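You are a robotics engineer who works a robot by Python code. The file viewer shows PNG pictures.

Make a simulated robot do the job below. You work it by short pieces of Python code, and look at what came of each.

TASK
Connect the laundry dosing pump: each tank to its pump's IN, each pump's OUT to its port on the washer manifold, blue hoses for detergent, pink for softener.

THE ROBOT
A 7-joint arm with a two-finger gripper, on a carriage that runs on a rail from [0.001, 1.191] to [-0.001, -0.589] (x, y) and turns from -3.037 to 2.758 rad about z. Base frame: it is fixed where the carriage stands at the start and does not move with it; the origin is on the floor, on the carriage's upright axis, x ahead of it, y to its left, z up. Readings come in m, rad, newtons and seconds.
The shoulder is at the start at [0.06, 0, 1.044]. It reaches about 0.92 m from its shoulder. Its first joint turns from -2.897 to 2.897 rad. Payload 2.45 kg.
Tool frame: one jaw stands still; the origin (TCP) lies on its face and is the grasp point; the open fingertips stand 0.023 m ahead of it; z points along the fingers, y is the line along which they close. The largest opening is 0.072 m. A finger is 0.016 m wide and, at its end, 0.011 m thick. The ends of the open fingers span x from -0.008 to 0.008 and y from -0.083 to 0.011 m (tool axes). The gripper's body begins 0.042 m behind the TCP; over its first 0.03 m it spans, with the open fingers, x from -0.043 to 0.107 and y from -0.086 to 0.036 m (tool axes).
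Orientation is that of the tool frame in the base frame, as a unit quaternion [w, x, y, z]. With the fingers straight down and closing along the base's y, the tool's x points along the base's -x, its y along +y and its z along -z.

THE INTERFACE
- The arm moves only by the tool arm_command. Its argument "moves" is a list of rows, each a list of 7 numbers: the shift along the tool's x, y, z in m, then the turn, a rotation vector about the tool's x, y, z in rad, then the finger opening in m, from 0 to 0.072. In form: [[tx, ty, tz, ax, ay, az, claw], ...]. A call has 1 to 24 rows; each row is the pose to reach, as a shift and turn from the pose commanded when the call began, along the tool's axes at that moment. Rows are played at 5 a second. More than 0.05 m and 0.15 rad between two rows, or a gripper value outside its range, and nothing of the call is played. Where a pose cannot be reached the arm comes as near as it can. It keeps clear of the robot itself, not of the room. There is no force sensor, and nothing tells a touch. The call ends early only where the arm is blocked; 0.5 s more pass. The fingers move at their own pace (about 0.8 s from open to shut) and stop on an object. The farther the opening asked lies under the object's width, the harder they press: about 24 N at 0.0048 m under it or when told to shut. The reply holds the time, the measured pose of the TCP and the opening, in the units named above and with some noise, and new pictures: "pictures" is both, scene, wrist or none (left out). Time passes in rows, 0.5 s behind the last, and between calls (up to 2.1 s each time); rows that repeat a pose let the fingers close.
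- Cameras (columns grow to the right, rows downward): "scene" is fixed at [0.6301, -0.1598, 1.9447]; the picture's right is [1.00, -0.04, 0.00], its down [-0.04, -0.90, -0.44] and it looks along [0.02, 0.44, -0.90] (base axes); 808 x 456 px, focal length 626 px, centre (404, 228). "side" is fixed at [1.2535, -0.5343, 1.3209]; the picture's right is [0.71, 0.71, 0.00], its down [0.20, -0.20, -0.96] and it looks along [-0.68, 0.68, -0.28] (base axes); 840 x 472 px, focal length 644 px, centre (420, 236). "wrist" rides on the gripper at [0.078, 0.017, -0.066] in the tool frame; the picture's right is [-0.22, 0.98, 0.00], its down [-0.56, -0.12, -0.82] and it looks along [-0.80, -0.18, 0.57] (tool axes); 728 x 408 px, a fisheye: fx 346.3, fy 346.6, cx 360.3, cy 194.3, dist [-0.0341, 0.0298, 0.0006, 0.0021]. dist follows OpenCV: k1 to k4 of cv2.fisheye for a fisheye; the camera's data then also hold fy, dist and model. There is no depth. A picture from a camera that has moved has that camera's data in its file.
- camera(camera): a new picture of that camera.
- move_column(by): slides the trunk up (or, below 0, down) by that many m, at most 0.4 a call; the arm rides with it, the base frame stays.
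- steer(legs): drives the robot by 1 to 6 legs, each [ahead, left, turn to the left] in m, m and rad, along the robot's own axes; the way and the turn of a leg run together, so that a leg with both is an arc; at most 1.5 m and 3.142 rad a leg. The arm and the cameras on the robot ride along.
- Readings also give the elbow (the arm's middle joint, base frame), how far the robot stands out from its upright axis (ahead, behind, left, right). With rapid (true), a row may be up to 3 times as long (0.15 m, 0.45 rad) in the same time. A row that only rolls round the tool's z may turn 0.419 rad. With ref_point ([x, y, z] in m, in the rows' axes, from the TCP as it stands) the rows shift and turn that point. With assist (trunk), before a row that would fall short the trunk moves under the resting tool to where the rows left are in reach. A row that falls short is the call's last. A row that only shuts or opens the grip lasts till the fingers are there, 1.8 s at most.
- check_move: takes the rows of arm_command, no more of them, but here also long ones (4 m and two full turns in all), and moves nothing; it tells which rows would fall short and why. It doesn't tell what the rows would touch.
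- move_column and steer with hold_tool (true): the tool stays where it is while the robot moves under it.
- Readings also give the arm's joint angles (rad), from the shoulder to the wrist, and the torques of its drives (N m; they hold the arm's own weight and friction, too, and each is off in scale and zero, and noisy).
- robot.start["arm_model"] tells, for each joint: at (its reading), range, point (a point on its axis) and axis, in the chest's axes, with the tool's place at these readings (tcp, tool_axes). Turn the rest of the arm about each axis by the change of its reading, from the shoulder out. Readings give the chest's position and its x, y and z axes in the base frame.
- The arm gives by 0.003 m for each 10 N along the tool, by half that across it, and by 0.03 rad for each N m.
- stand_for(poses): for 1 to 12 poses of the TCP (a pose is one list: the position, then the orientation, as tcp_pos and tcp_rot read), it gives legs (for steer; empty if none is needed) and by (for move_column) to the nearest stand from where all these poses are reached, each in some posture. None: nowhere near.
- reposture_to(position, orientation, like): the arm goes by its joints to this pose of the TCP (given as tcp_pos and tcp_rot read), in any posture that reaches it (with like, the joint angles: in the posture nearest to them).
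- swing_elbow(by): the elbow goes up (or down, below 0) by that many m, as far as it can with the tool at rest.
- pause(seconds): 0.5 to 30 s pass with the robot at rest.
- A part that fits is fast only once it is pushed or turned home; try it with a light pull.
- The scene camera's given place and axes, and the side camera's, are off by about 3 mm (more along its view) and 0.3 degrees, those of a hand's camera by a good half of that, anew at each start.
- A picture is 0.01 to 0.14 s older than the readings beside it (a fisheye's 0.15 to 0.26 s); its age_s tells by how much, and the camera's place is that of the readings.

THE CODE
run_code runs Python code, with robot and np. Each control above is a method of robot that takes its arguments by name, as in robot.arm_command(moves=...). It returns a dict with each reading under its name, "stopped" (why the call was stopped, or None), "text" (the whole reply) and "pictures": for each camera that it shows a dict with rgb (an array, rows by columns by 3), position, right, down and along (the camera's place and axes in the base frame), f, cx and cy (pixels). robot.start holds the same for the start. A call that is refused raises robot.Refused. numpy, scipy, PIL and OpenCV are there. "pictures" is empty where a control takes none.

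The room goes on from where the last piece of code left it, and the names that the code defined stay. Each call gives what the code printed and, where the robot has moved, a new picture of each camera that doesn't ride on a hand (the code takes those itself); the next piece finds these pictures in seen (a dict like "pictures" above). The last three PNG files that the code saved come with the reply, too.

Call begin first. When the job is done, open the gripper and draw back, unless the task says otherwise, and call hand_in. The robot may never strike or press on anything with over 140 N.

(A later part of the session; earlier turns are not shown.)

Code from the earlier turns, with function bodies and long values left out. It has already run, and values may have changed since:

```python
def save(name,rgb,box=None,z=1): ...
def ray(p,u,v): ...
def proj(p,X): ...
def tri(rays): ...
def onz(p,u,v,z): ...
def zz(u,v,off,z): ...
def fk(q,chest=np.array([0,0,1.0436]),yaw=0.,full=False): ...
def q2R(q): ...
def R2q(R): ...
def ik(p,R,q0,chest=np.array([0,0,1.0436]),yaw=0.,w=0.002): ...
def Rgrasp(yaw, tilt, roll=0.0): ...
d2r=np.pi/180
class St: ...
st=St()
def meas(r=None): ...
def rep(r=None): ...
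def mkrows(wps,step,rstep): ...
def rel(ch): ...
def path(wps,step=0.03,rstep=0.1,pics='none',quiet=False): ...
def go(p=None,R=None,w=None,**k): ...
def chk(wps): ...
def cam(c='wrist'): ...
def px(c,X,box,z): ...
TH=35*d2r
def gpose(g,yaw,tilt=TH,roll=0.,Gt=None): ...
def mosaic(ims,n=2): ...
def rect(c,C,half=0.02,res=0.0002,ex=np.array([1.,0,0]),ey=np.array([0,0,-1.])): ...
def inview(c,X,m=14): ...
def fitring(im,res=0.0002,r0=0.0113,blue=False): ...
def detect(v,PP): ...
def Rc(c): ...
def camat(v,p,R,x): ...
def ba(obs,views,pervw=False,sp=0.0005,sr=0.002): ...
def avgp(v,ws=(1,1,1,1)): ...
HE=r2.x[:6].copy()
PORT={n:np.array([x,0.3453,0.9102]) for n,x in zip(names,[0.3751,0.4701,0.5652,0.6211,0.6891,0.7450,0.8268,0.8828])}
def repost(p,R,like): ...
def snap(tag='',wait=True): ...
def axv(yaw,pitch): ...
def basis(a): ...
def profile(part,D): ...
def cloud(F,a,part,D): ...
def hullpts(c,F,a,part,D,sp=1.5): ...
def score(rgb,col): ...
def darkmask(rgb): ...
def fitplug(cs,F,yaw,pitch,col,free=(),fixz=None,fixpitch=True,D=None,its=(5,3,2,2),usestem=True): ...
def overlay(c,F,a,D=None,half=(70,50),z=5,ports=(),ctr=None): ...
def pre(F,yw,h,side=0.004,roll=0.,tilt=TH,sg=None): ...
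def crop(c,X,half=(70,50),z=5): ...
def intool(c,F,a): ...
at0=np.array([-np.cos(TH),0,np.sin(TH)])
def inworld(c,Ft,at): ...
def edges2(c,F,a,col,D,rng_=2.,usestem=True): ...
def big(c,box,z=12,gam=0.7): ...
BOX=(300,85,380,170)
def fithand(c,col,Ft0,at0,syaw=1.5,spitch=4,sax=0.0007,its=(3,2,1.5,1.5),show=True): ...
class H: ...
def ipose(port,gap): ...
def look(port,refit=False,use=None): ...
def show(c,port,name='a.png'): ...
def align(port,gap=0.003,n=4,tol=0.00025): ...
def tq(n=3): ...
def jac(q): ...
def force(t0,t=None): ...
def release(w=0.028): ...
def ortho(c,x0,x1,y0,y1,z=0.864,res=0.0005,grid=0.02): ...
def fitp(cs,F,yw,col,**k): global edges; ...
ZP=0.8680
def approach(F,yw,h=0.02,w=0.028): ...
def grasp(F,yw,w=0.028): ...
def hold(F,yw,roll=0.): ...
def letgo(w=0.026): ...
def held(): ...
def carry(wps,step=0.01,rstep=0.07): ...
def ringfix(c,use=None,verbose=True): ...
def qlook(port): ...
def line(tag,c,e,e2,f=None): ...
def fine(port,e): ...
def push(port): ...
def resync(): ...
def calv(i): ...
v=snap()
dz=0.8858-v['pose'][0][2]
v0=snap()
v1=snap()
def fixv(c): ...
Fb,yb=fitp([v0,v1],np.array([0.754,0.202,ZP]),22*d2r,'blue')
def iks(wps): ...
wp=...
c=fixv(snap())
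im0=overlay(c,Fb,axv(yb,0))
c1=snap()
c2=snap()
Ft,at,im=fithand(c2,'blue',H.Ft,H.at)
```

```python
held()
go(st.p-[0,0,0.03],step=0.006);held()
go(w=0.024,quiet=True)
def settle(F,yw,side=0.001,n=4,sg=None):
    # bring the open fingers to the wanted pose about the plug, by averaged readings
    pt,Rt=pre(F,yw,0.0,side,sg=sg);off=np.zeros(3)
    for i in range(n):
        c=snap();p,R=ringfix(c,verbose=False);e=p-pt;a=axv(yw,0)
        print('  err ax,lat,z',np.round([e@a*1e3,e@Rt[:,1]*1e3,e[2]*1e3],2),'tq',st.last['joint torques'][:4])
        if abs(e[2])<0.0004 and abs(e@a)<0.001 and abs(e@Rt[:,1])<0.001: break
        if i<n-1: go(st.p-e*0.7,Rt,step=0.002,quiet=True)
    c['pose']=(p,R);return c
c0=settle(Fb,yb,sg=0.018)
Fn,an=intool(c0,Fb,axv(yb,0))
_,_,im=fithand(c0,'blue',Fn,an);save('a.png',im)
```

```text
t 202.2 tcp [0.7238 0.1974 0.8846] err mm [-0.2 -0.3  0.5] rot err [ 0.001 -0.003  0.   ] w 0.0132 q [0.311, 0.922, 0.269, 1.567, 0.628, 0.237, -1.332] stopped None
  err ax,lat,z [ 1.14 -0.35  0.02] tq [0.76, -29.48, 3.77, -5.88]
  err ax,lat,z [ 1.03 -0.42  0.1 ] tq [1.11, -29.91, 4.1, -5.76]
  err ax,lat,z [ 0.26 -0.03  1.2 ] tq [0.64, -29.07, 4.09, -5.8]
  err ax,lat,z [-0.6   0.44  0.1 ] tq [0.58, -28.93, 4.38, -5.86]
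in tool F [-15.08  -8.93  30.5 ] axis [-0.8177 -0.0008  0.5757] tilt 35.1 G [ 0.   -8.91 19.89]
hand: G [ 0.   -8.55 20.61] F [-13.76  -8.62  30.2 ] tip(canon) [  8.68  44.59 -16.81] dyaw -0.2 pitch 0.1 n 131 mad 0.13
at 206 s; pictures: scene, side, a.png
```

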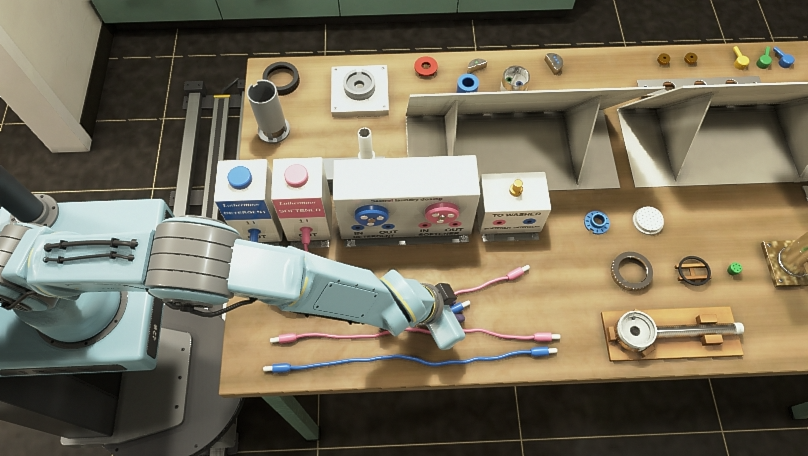

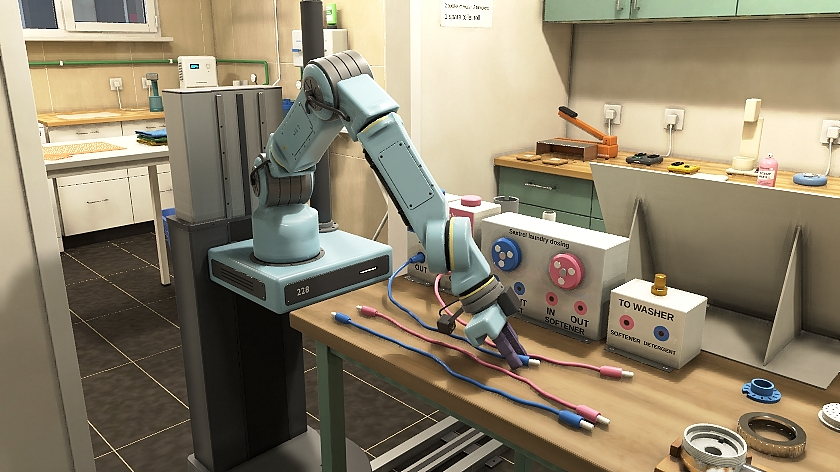

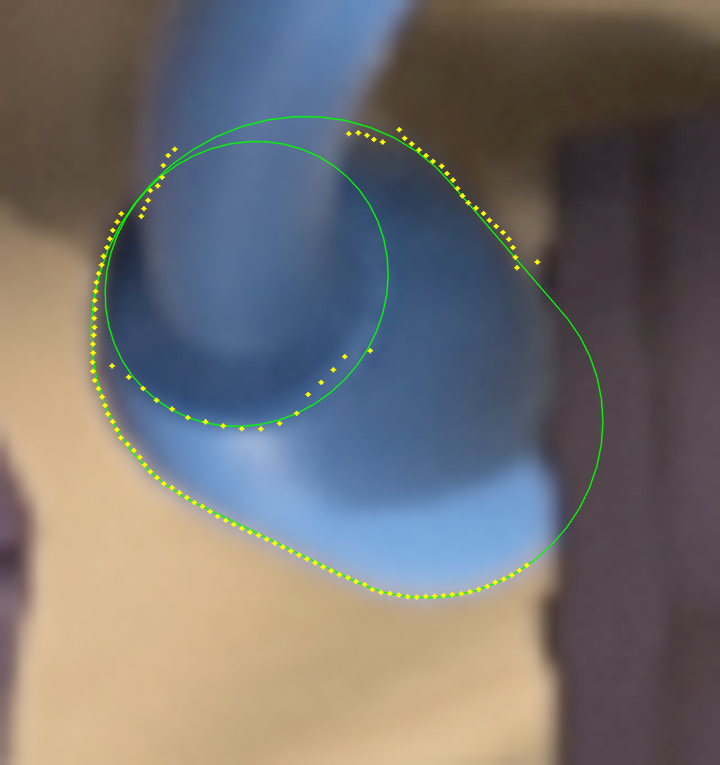

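```python
go(st.p+[0,0,-0.0011],quiet=True)
c0=snap();Fn2,an2,im0=fithand(c0,'blue',Fn,an);print(st.last['joint torques'])
go(w=0.0);held()
go(st.p+[0,0,0.03],step=0.008);held()
c2=snap()
g=Fn2-an2*Fn2[0]/an2[0];H.Ft=np.array([0,-0.0064,g[2]])+at0*((Fn2-g)@an2);H.at=at0.copy()
Ft,at,im=fithand(c2,'blue',H.Ft,H.at);save('a.png',np.hstack([im0,im]))
```

```text
hand: G [ 0.   -8.56 20.09] F [-14.47  -8.49  30.05] tip(canon) [  8.42  45.09 -16.19] dyaw 0.2 pitch 0.5 n 129 mad 0.14
[0.6, -27.44, 3.76, -5.47, -0.17, -0.33, 0.0]
t 208.0 tcp [0.7219 0.1977 0.8842] err mm [-0.3  0.2  2.1] rot err [-0.    -0.003  0.002] w 0.0135 q [0.316, 0.923, 0.278, 1.574, 0.63, 0.227, -1.333] stopped None
t 209.3 tcp [0.724  0.1988 0.9134] err mm [1.8 1.3 1.3] rot err [-0.    -0.003  0.002] w 0.0135 q [0.281, 0.867, 0.227, 1.569, 0.602, 0.297, -1.299] stopped None
hand: G [-0.   -6.89 19.59] F [-14.41  -6.82  28.98] tip(canon) [  6.75  44.41 -14.94] dyaw 0.2 pitch 1.9 n 119 mad 0.14
at 210 s; pictures: scene, side, a.png
```

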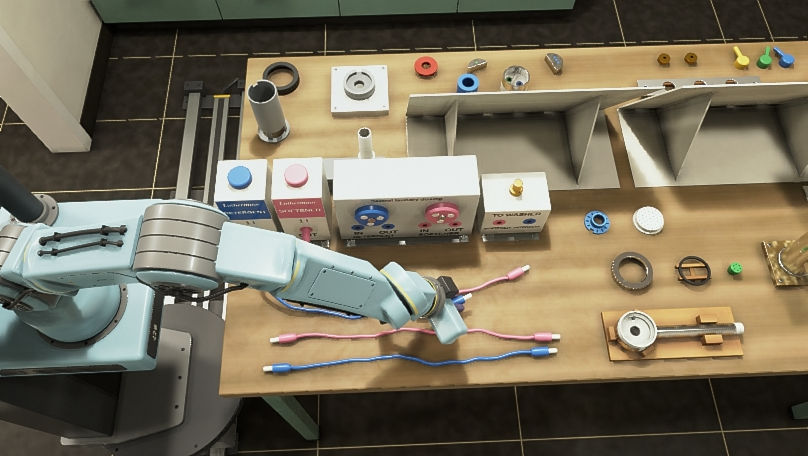

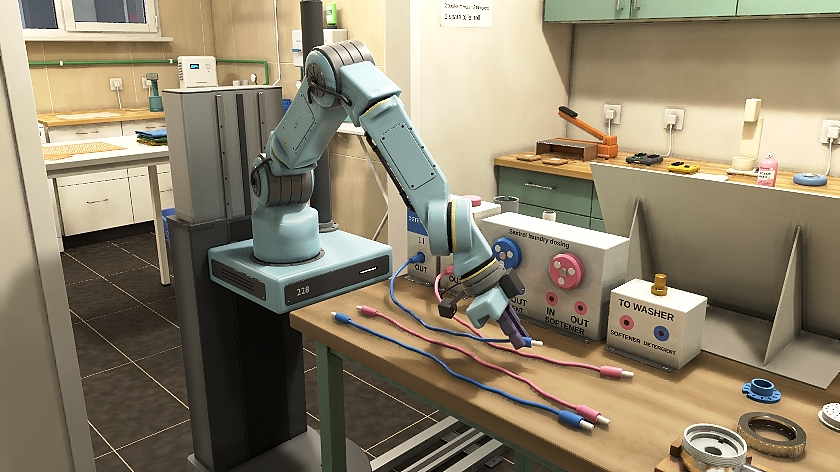

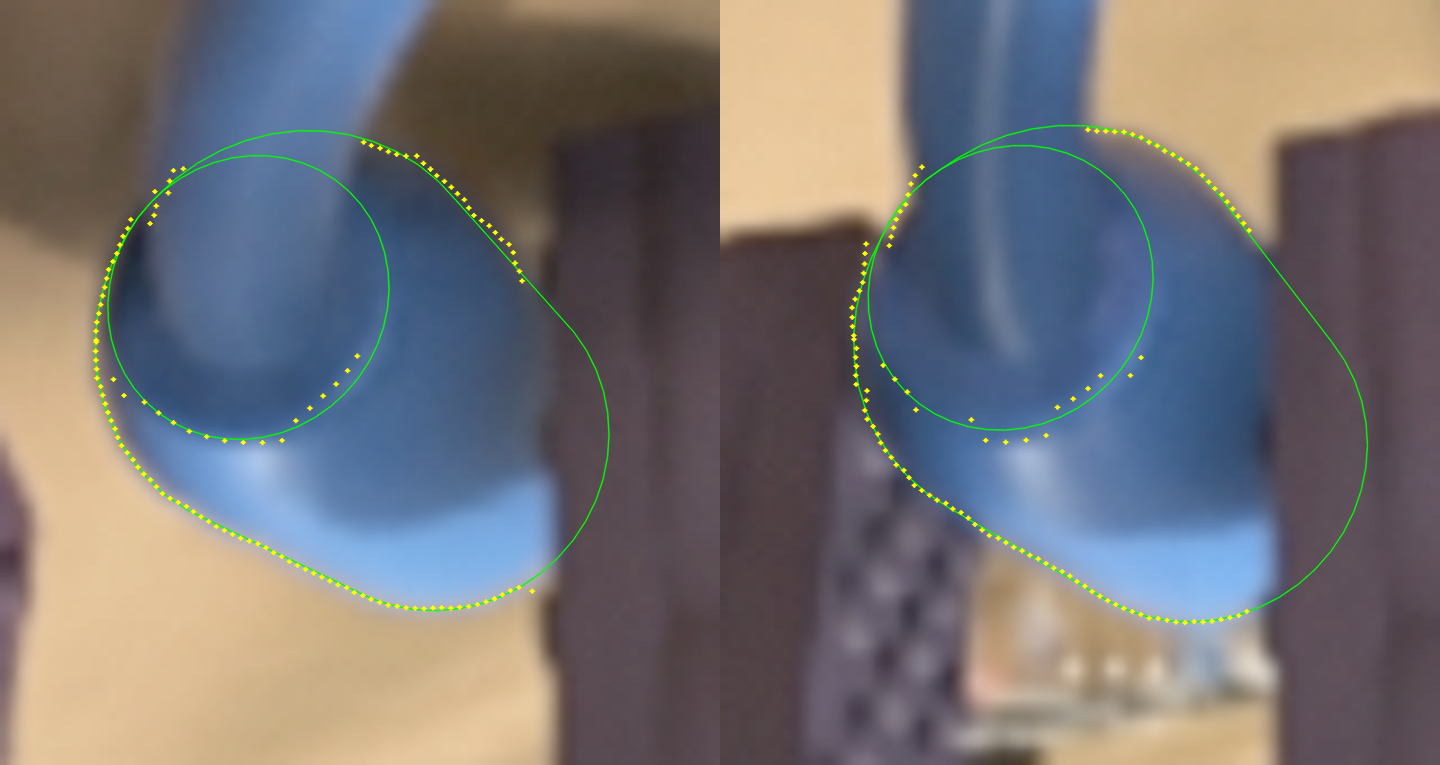

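```python
H.Ft,H.at=Ft,at;H.corr=np.zeros(3);H.roll=0.
wp=[hold([0.735,0.215,0.915],35*d2r),hold([0.68,0.25,0.92],55*d2r),hold([0.60,0.28,0.92],80*d2r),hold([0.565,0.295,0.912],90*d2r)]
carry(wp)
c,e=look('DI');show(c,'DI');save('b.png',c['rgb'],None,2)
```

```text
at [0.7083 0.2055 0.9312] w 0.0135 q [0.351, 0.836, 0.304, 1.588, 0.503, 0.41, -1.436]
  at [0.6592 0.2318 0.9348] w 0.0135 q [0.466, 0.817, 0.461, 1.682, 0.354, 0.552, -1.7]
  at [0.589  0.2507 0.9374] w 0.0135 q [0.559, 0.796, 0.572, 1.798, 0.173, 0.744, -2.021]
  at [0.5582 0.2668 0.9273] w 0.0135 q [0.565, 0.805, 0.607, 1.852, 0.096, 0.785, -2.115]
rings {'tD': 56, 'tS': 55, 'DI': 5, 'DO': 35, 'SI': 72, 'SO': 72} fix [ 0.44 -0.73 -0.16 -0.06 -0.17  0.16] mad 0.11
hand: G [ 0.   -6.76 19.33] F [-14.14  -6.9   28.81] tip(canon) [  7.04  44.11 -15.16] dyaw -0.5 pitch 1.2 n 119 mad 0.22
tip-port mm [  0.12 -34.44   2.17] refit [  0.41 -34.75   1.95] axis [-0.004  0.999  0.035] lag [ 0.4 -0.2 -0.2] tq [0.6, -23.98, 7.08, -4.33, 0.33, 0.04, 0.07]
at 216 s; pictures: scene, side, a.png, b.png
```

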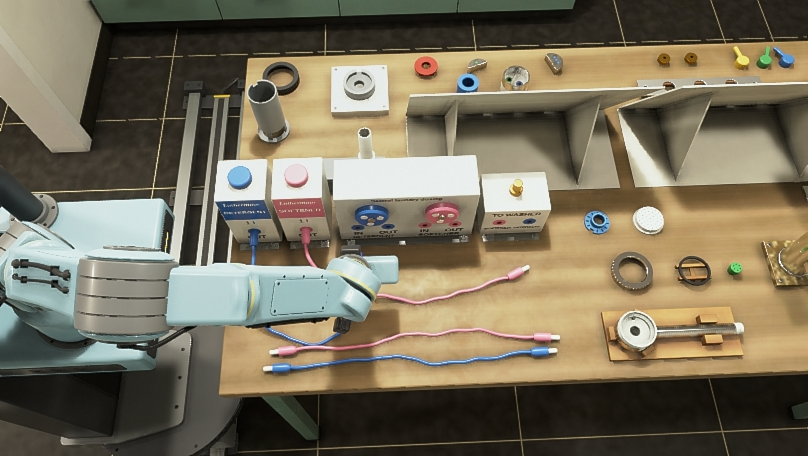

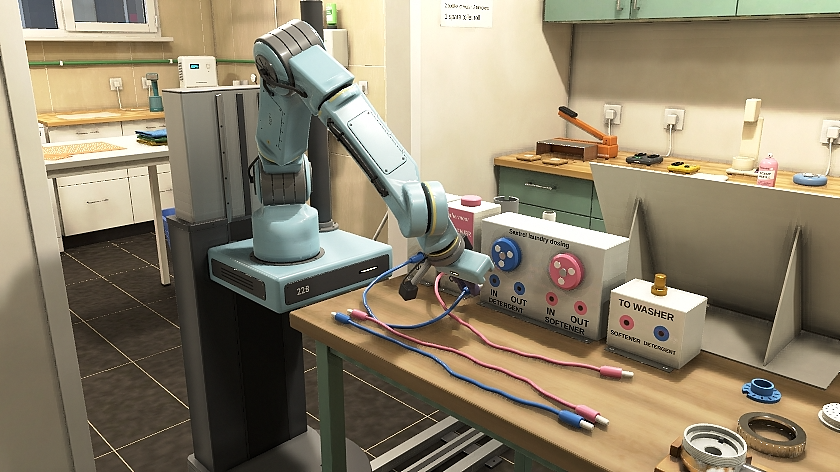

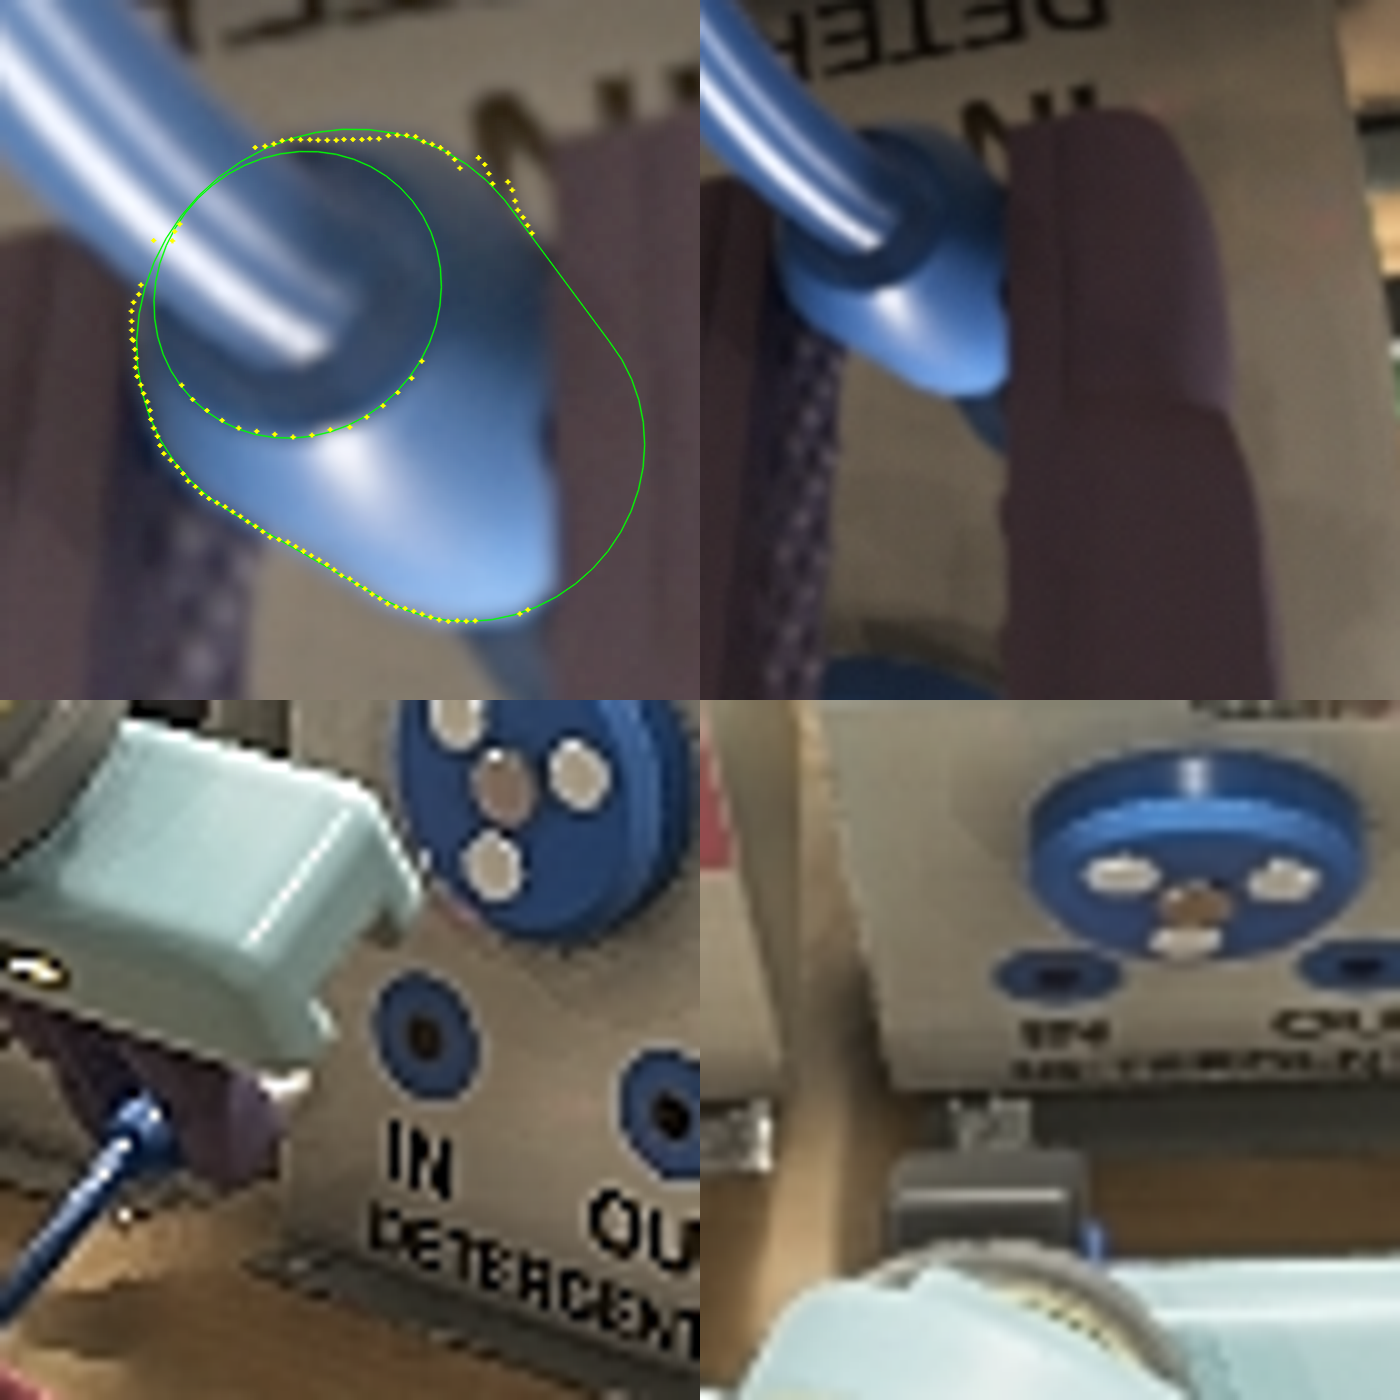

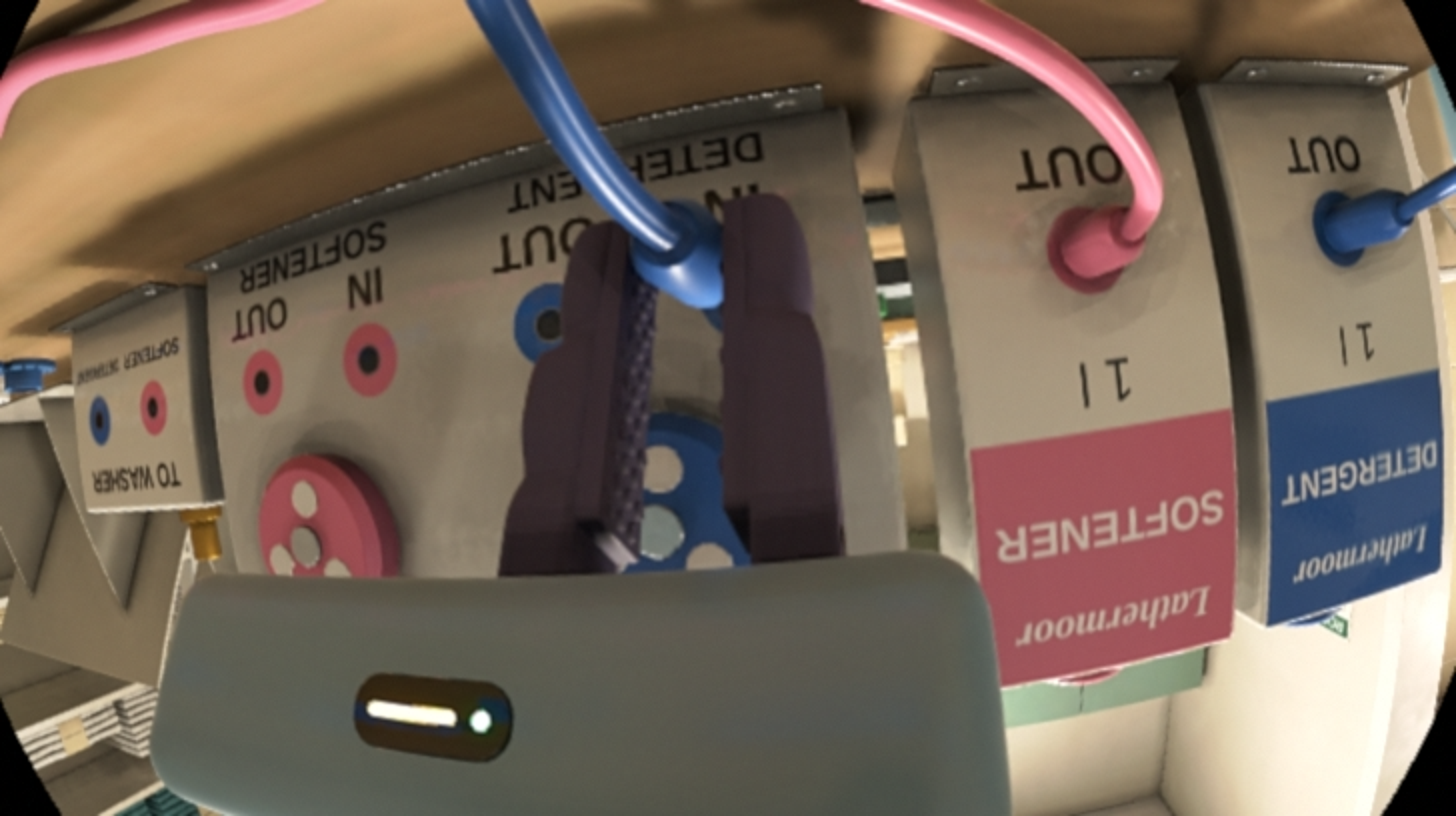

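```python
Sc=cam('scene');u0=proj(Sc,PORT['DI']-[0,.015,0]);org=np.array([int(u0[0])-35,int(u0[1])-35])
obsP=np.array(zz(357,275,org,10));bias=obsP-proj(Sc,PORT['DI']);print('bias',bias)
p,R=c['fixed']
for uv in [(200,452),(385,452)]:
    o,d=ray(Sc,*(np.array(zz(*uv,org,10))-bias));ot,dt=R.T@(o-p),R.T@d;X=ot+dt*(-0.043-ot[0])/dt[0];print('box corner in tool',X)
    pf,Rf=(H.__setattr__('Ft',c['fit'][0]),H.__setattr__('at',c['fit'][1]),ipose('DI',-0.0168))[2];print(' at full depth',pf+Rf@X)
go(*ipose('DI',0.012),step=0.008,quiet=True);held();c,e=look('DI')
go(*ipose('DI',0.003),step=0.003,quiet=True);held();c,e=look('DI');show(c,'DI')
```

```text
bias [ 0.1586 -0.6048]
box corner in tool [-0.043   0.0151 -0.0478]
Traceback (most recent call last):
  File "code46", line 7, in <module>
    pf,Rf=(H.__setattr__('Ft',c['fit'][0]),H.__setattr__('at',c['fit'][1]),ipose('DI',-0.0168))[2];print(' at full depth',pf+Rf@X)
           ~~~~~~~~~~~~~^^^^^^^^^^^^^^^^^^
TypeError:  expected 2 arguments, got 1
at 216 s; pictures: none, as the robot has not moved
```

```python
H.Ft,H.at=c['fit']
pf,Rf=ipose('DI',-0.0168);print('box corner at full depth',pf+Rf@np.array([-0.043,0.015,-0.0478]),pf+Rf@np.array([-0.043,-0.015,-0.0478]))
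go(*ipose('DI',0.012),step=0.008,quiet=True);held();c,e=look('DI')
go(*ipose('DI',0.003),step=0.003,quiet=True);held();c,e=look('DI');show(c,'DI')
```

```text
box corner at full depth [0.5435 0.3272 0.9899] [0.5735 0.3275 0.9899]
rings {'tD': 57, 'tS': 54, 'DI': 9, 'DO': 60, 'SI': 72, 'SO': 72} fix [ 0.13 -0.31  0.14  0.03 -1.16 -0.03] mad 0.11
hand: G [ 0.  -6.7 19.3] F [-13.79  -6.85  28.59] tip(canon) [  7.    43.69 -15.22] dyaw -0.5 pitch 1.0 n 123 mad 0.13
tip-port mm [  0.75 -12.52   0.53] refit [  0.72 -12.94   0.48] axis [0.001 1.    0.004] lag [ 0.7 -0.6  0.3] tq [0.73, -23.73, 7.32, -4.33, 0.2, 0.0, 0.01]
rings {'tD': 55, 'tS': 55, 'DI': 4, 'DO': 72, 'SI': 72, 'SO': 72} fix [ 0.67 -0.09  0.13  0.08 -1.43  0.07] mad 0.06
hand: G [ 0.   -6.7  19.26] F [-13.88  -6.82  28.54] tip(canon) [  6.94  43.73 -15.08] dyaw -0.4 pitch 1.2 n 120 mad 0.13
tip-port mm [ 0.58 -3.48  0.29] refit [ 0.49 -3.86  0.38] axis [0.001 1.    0.005] lag [ 0.5 -0.6  0. ] tq [0.78, -24.04, 7.04, -4.42, 0.28, 0.01, 0.03]
at 219 s; pictures: scene, side, a.png
```

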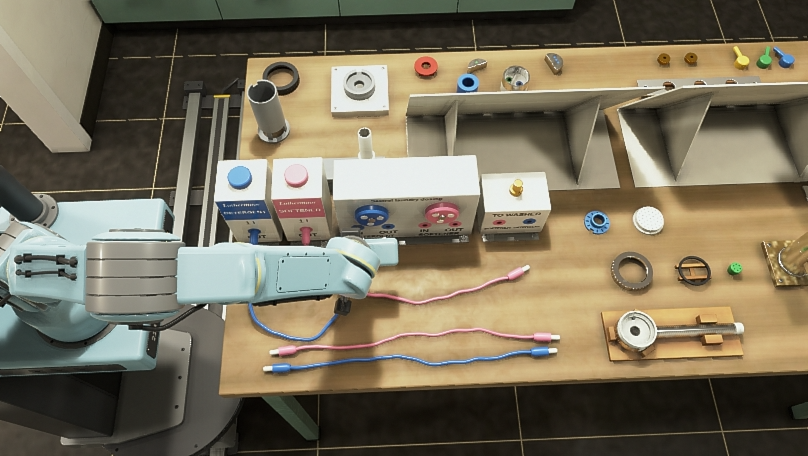

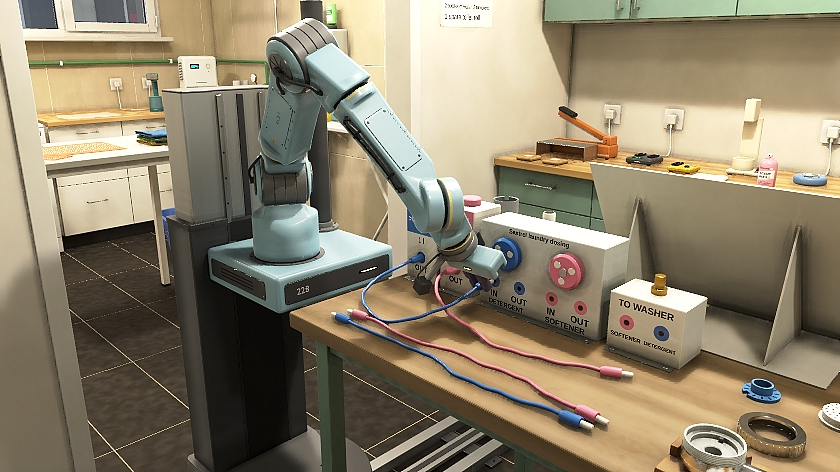

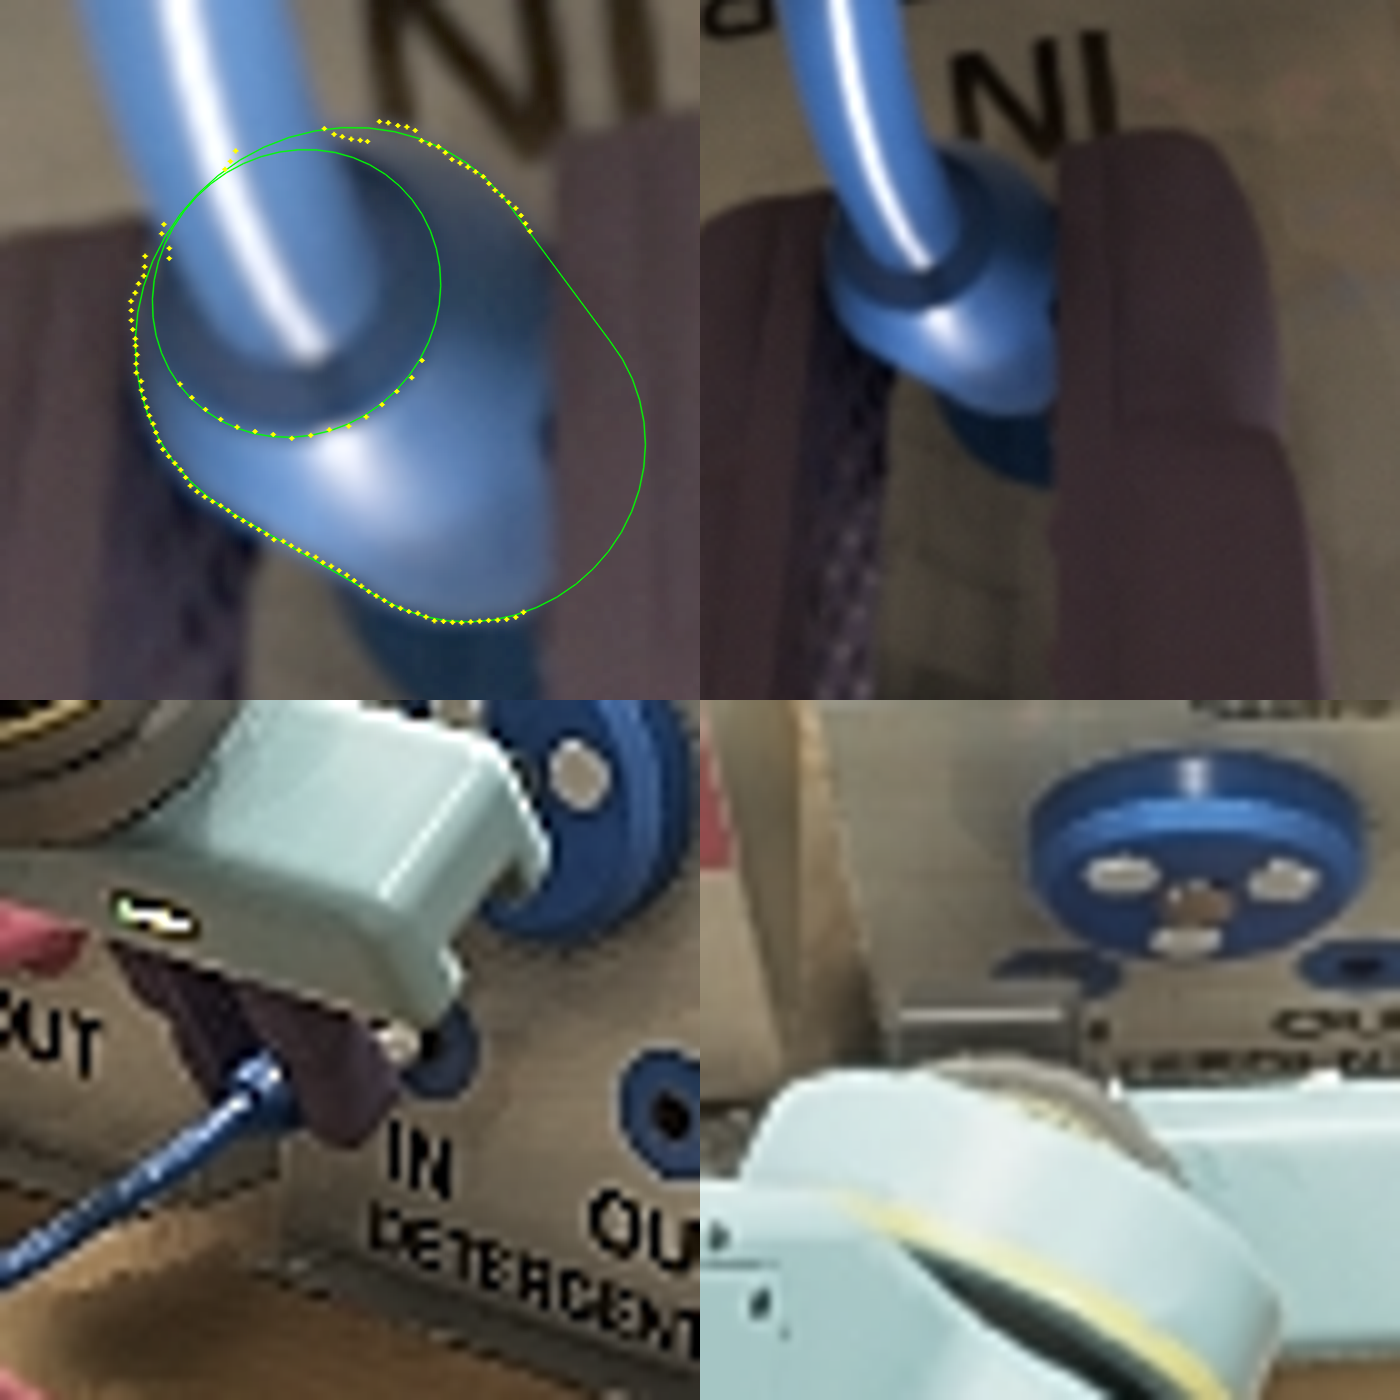

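```python
c,e=fine('DI',e)
c,ok=push('DI');print(ok);show(c,'DI')
```

```text
gap 2.0 tip [ 0.64 -2.52  0.22] refit [ 0.58 -2.98  0.32] ax [0.001 0.006] w 0.0135 
gap 1.5 tip [ 0.63 -2.53  0.23] refit [ 0.58 -2.97  0.28] ax [0.    0.005] w 0.0135 
gap 1.0 tip [-0.3  -1.47 -0.83] refit [-0.37 -2.08 -0.72] ax [0.002 0.006] w 0.0135 
gap 1.0 tip [-0.23 -1.51  0.17] refit [-0.23 -1.6   0.21] ax [-0.001  0.006] w 0.0135 
d 5 tip [ 0.18  4.47 -0.  ] refit [0.15 4.49 0.05] ax [-0.002  0.006] w 0.0135 F [-0.1 -0.3  0.3]
d 10 tip [ 0.36  7.87 -0.17] refit [0.29 7.29 0.06] ax [0.    0.008] w 0.0135 F [1.1 5.  0.5]
d 14 tip [ 0.34 11.94 -0.2 ] refit [ 0.36 11.91 -0.09] ax [0.001 0.006] w 0.0135 F [-0.9  5.4 -0. ]
d 18 tip [ 0.37 13.42 -0.2 ] refit [ 0.43 13.4  -0.07] ax [0.004 0.004] w 0.0135 F [-0.2 10.5  1.2]
d 20 tip [ 0.38 14.02 -0.22] refit [ 0.42 14.07 -0.11] ax [0.004 0.003] w 0.0135 F [ 0.8 12.8  1.5]
d 22 tip [ 0.41 17.63 -0.23] refit [ 0.33 17.21 -0.06] ax [0.003 0.003] w 0.0135 F [-0.1  9.6  1.2]
d 24 tip [ 0.42 18.08 -0.25] refit [ 0.33 17.71 -0.07] ax [0.004 0.001] w 0.0135 F [ 1.2 14.3  3.7]
d 18.1 tip [ 0.38 18.08 -0.2 ] refit [ 0.3  17.56 -0.01] ax [0.003 0.005] w 0.0135 F [-2.5  1.1  1.3]
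d 15.6 tip [ 0.32 18.03 -0.14] refit [ 0.17 17.45  0.05] ax [-0.004  0.009] w 0.0135 F [-1.9 -5.6  1.1]
d 18.1 tip [ 0.36 18.04 -0.15] refit [ 0.24 17.79 -0.01] ax [-0.004  0.008] w 0.0135 F [-0.4 -0.6  0.1]
True
at 238 s; pictures: scene, side, a.png
```

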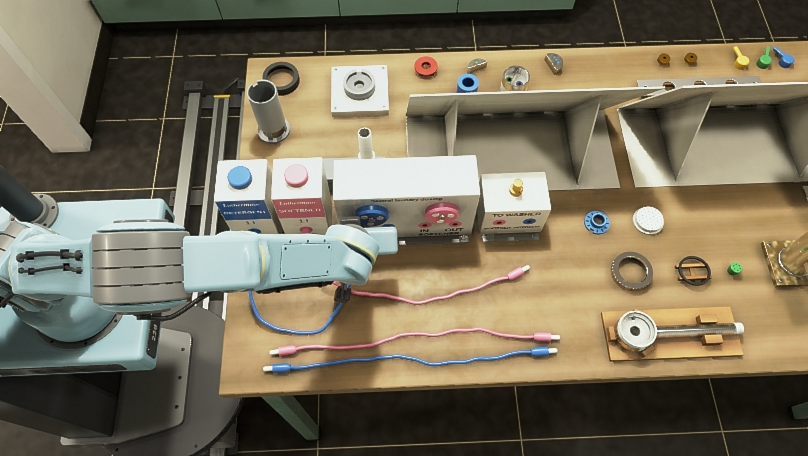

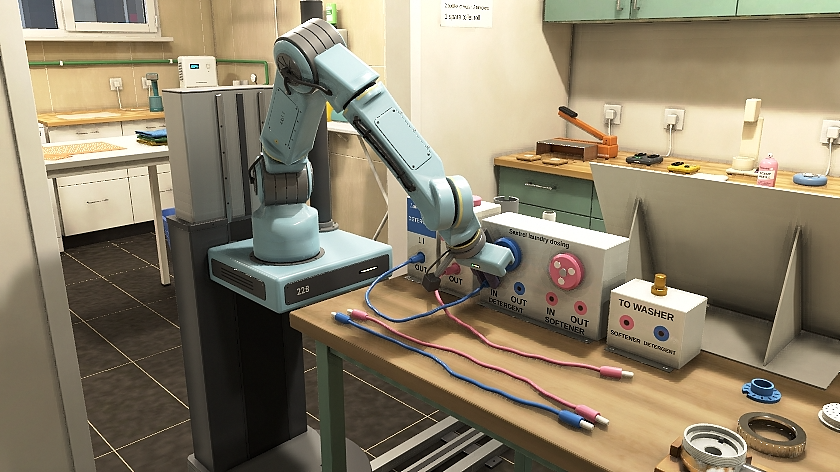

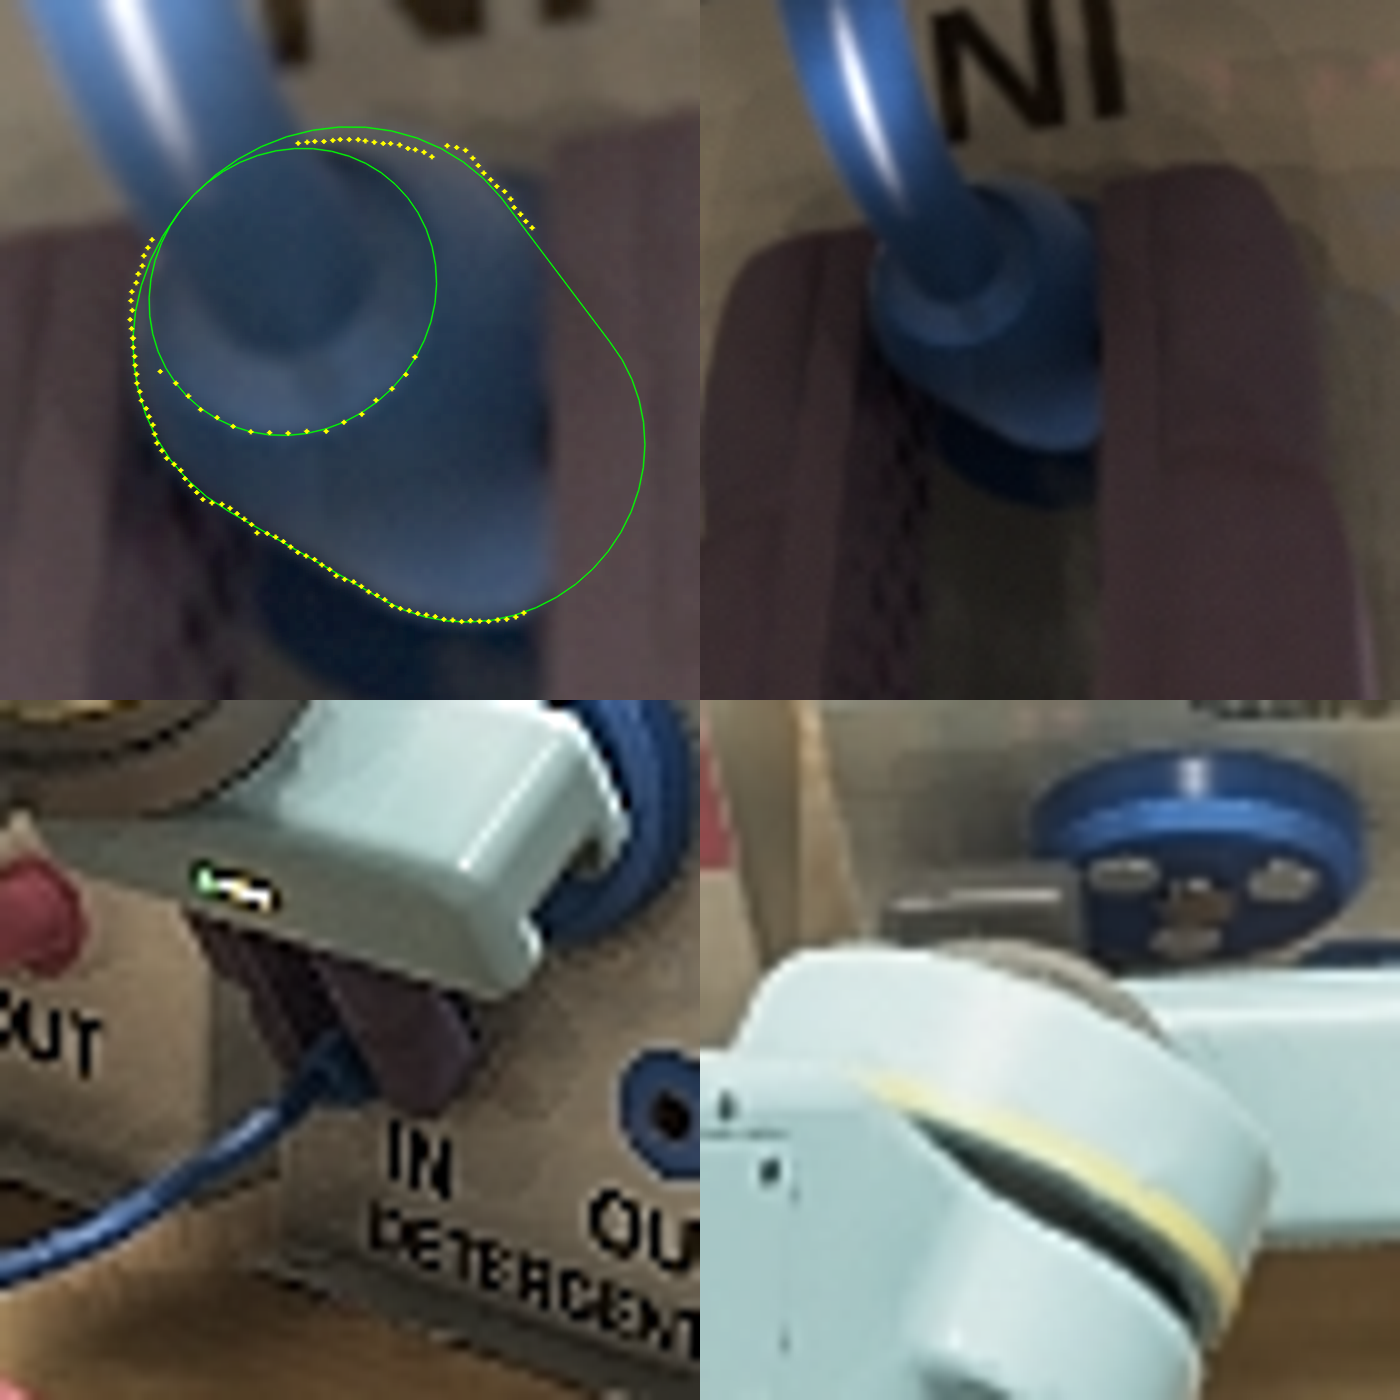

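```python
release()
go(*gpose([0.70,0.23,0.98],60*d2r,25*d2r),0.06)
go(*gpose([0.835,0.245,0.915],45*d2r,22*d2r))
v0=fixv(snap())
go(*gpose([0.83,0.262,0.905],20*d2r,25*d2r))
v1=fixv(snap())
Fp,yp=fitp([v0,v1],np.array([0.866,0.2655,ZP]),27*d2r,'pink')
save('a.png',mosaic([overlay(v0,Fp,axv(yp,0)),overlay(v1,Fp,axv(yp,0))]));save('b.png',mosaic([v0['rgb'],v1['rgb']]))
```

```text
t 241.3 tcp [0.553  0.2654 0.9856] err mm [-0.9  0.9  2. ] rot err [ 0.005 -0.006 -0.004] w 0.0288 q [0.569, 0.677, 0.607, 1.841, 0.086, 0.913, -2.121] stopped None
t 242.9 tcp [0.6906 0.2266 0.9959] err mm [ 1.3  0.1 -2. ] rot err [ 0.005 -0.001 -0.001] w 0.0596 q [0.298, 0.777, 0.291, 1.415, 0.026, 0.937, -1.571] stopped None
t 244.5 tcp [0.825  0.2469 0.932 ] err mm [ 0.5  1.8 -1.3] rot err [0.    0.002 0.005] w 0.0596 q [0.075, 1.232, 0.089, 0.59, -0.122, 1.264, -1.279] stopped None
rings {'SO': 72, 'mS': 72, 'mD': 72} fix [ 0.07  0.25  0.28  0.13 -1.34  0.86] mad 0.12
t 246.3 tcp [0.8227 0.2672 0.9216] err mm [ 3.1  1.  -1.3] rot err [ 0.001 -0.002 -0.001] w 0.0596 q [-0.021, 1.105, -0.031, 0.916, 0.035, 0.838, -0.707] stopped None
rings {'SO': 21, 'mS': 72, 'mD': 71} fix [ 0.02  0.1   0.02  0.06 -1.15  0.34] mad 0.12
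F [0.8652 0.265  0.868 ] yaw 25.7 pitch -0.0 {} n [98, 102] mad 0.29
F [0.8655 0.2651 0.868 ] yaw 25.7 pitch -0.0 {} n [98, 102] mad 0.4
at 247 s; pictures: scene, side, a.png, b.png
```

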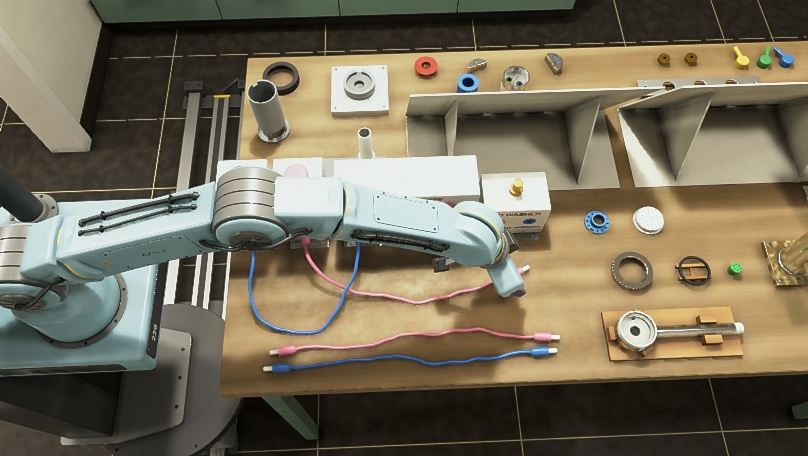

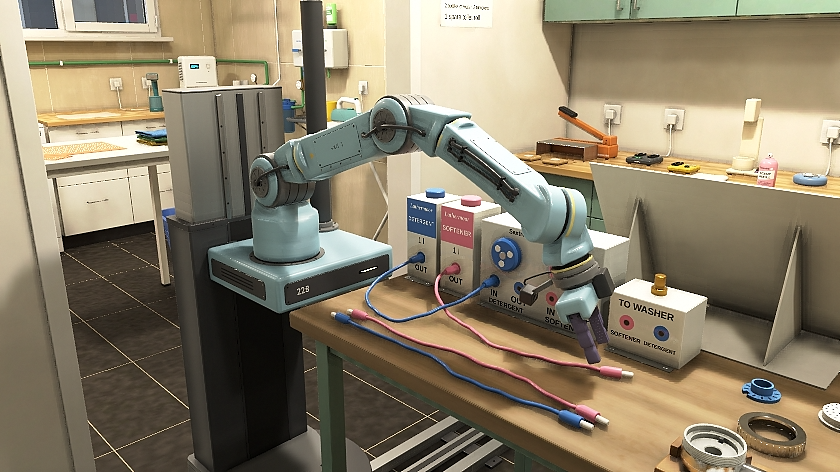

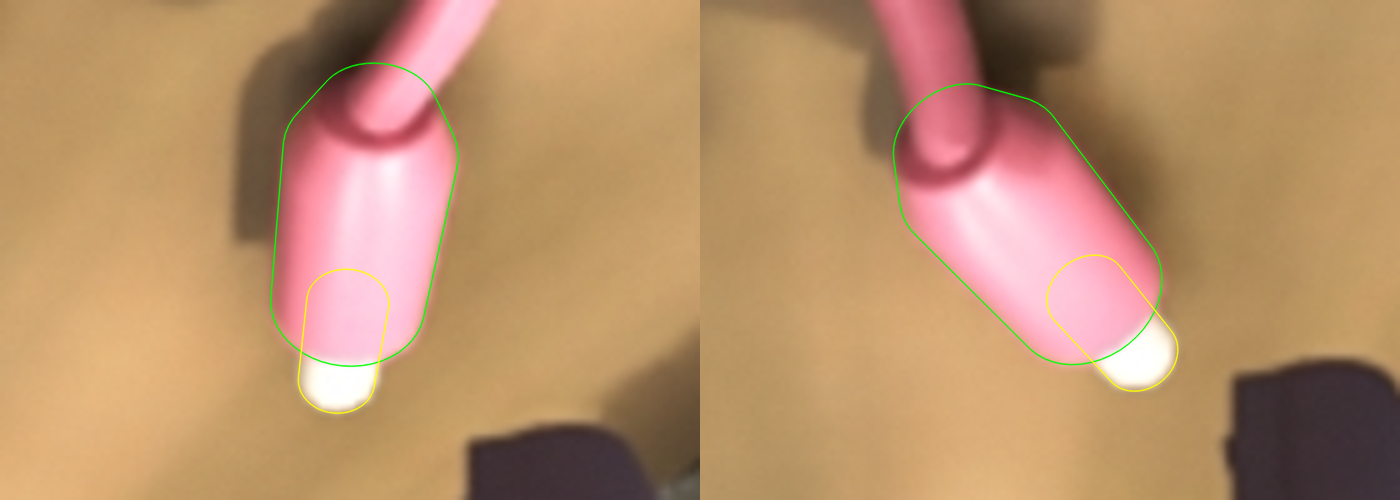

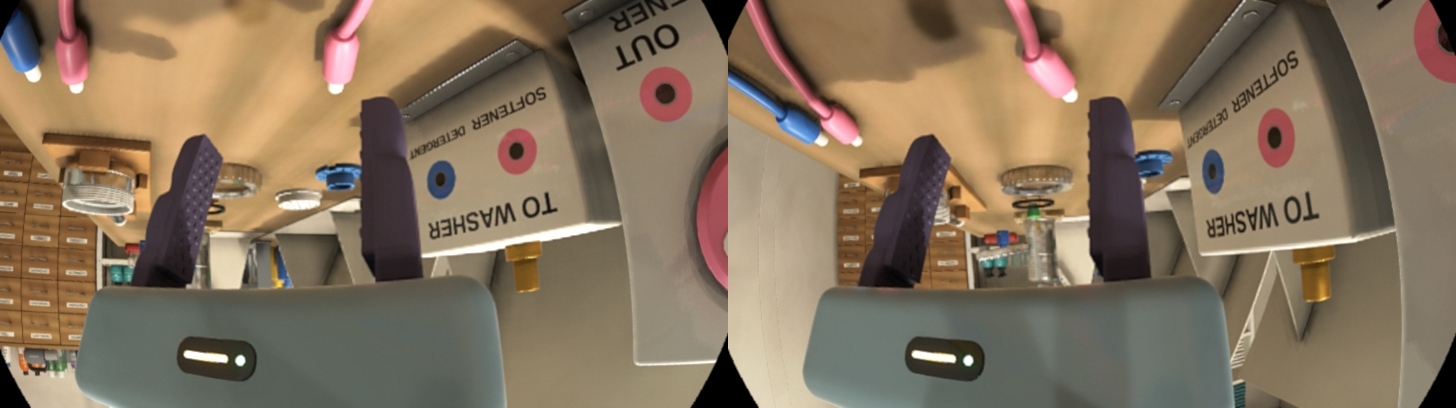

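```python
def grasp2(F,yw,col,sg=0.0175,side=0.003):
    H.col=col
    path([(*pre(F,yw,0.006,side+0.001,sg=sg),None),(*pre(F,yw,0.001,side,sg=sg),None)],step=0.005,quiet=True)
    path([(*pre(F,yw,0.0,0.001,sg=sg),None)],step=0.002,quiet=True);z0=st.p[2]
    for i in range(4):
        c0=snap();p,R=ringfix(c0,verbose=False);Fn,an=R.T@(F-p),R.T@axv(yw,0)
        Fn2,an2,im0=fithand(c0,col,Fn,an,spitch=1.,syaw=2.,its=(5,3,2,1.5))
        g=Fn2-an2*Fn2[0]/an2[0];s_=(Fn2-g)@an2;gr=Fn-an*Fn[0]/an[0]
        print('   by readings G',(gr*1e3).round(2),'sg',round((Fn-gr)@an*1e3,1),' by picture sg',round(s_*1e3,1),'tq',st.last['joint torques'][:4])
        dz=-(g[2]-0.0195)*np.cos(TH);s_eff=s_+(g[2]-0.0195)*np.sin(TH);da=s_eff-sg;dl=g[1]+0.0083
        if g[2]<0.0199 and abs(da)<0.0015 and abs(dl)<0.0015 or i==3: break
        d=axv(yw,0)*da*0.7+st.R[:,1]*dl*0.7+np.array([0,0,dz*0.8]);pn=st.p+d;pn[2]=max(pn[2],z0-0.0025)
        go(pn,step=0.002,quiet=True)
    go(w=0.02,quiet=True);go(w=0.0);held()
    H.Ft=np.array([0,-0.0065,g[2]])+at0*s_;H.at=at0.copy();H.corr=np.zeros(3);H.roll=0.
    snap();go(st.p+[0,0,0.03],step=0.008);held()
    c2=snap();H.Ft,H.at,im=fithand(c2,col,H.Ft,H.at);save('a.png',np.hstack([im0,im]))
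chk([(*pre(Fp,yp,0.05),None),(*pre(Fp,yp,0.0),None)])
approach(Fp,yp);print(st.last['joint angles'],st.last['elbow'])
grasp2(Fp,yp,'pink')
```

```text
every row is in reach
[0.087, 1.134, 0.152, 0.96, 0.131, 0.614, -0.874] [0.4438, 0.207, 1.1812]
hand: G [ 0.  -8.9 19.1] F [-13.86  -8.92  28.72] tip(canon) [  8.94  43.83 -15.51] dyaw -0.1 pitch 0.2 n 133 mad 0.15
   by readings G [ 0.   -8.87 18.92] sg 16.2  by picture sg 16.9 tq [0.5, -34.14, 2.48, -7.33]
t 252.3 tcp [0.8381 0.2614 0.8832] err mm [ 2.2  1.1 -0.9] rot err [-0.001  0.004  0.003] w 0.0137 q [0.096, 1.168, 0.164, 0.96, 0.138, 0.579, -0.881] stopped None
t 254.1 tcp [0.837  0.2611 0.9142] err mm [1.1 0.8 0.1] rot err [-0.002  0.007  0.002] w 0.0137 q [0.091, 1.121, 0.152, 0.962, 0.122, 0.628, -0.873] stopped None
hand: G [ 0.   -6.44 18.52] F [-14.66  -6.42  28.92] tip(canon) [  6.4   44.59 -15.37] dyaw 0.1 pitch -0.3 n 110 mad 0.15
at 255 s; pictures: scene, side, a.png
```

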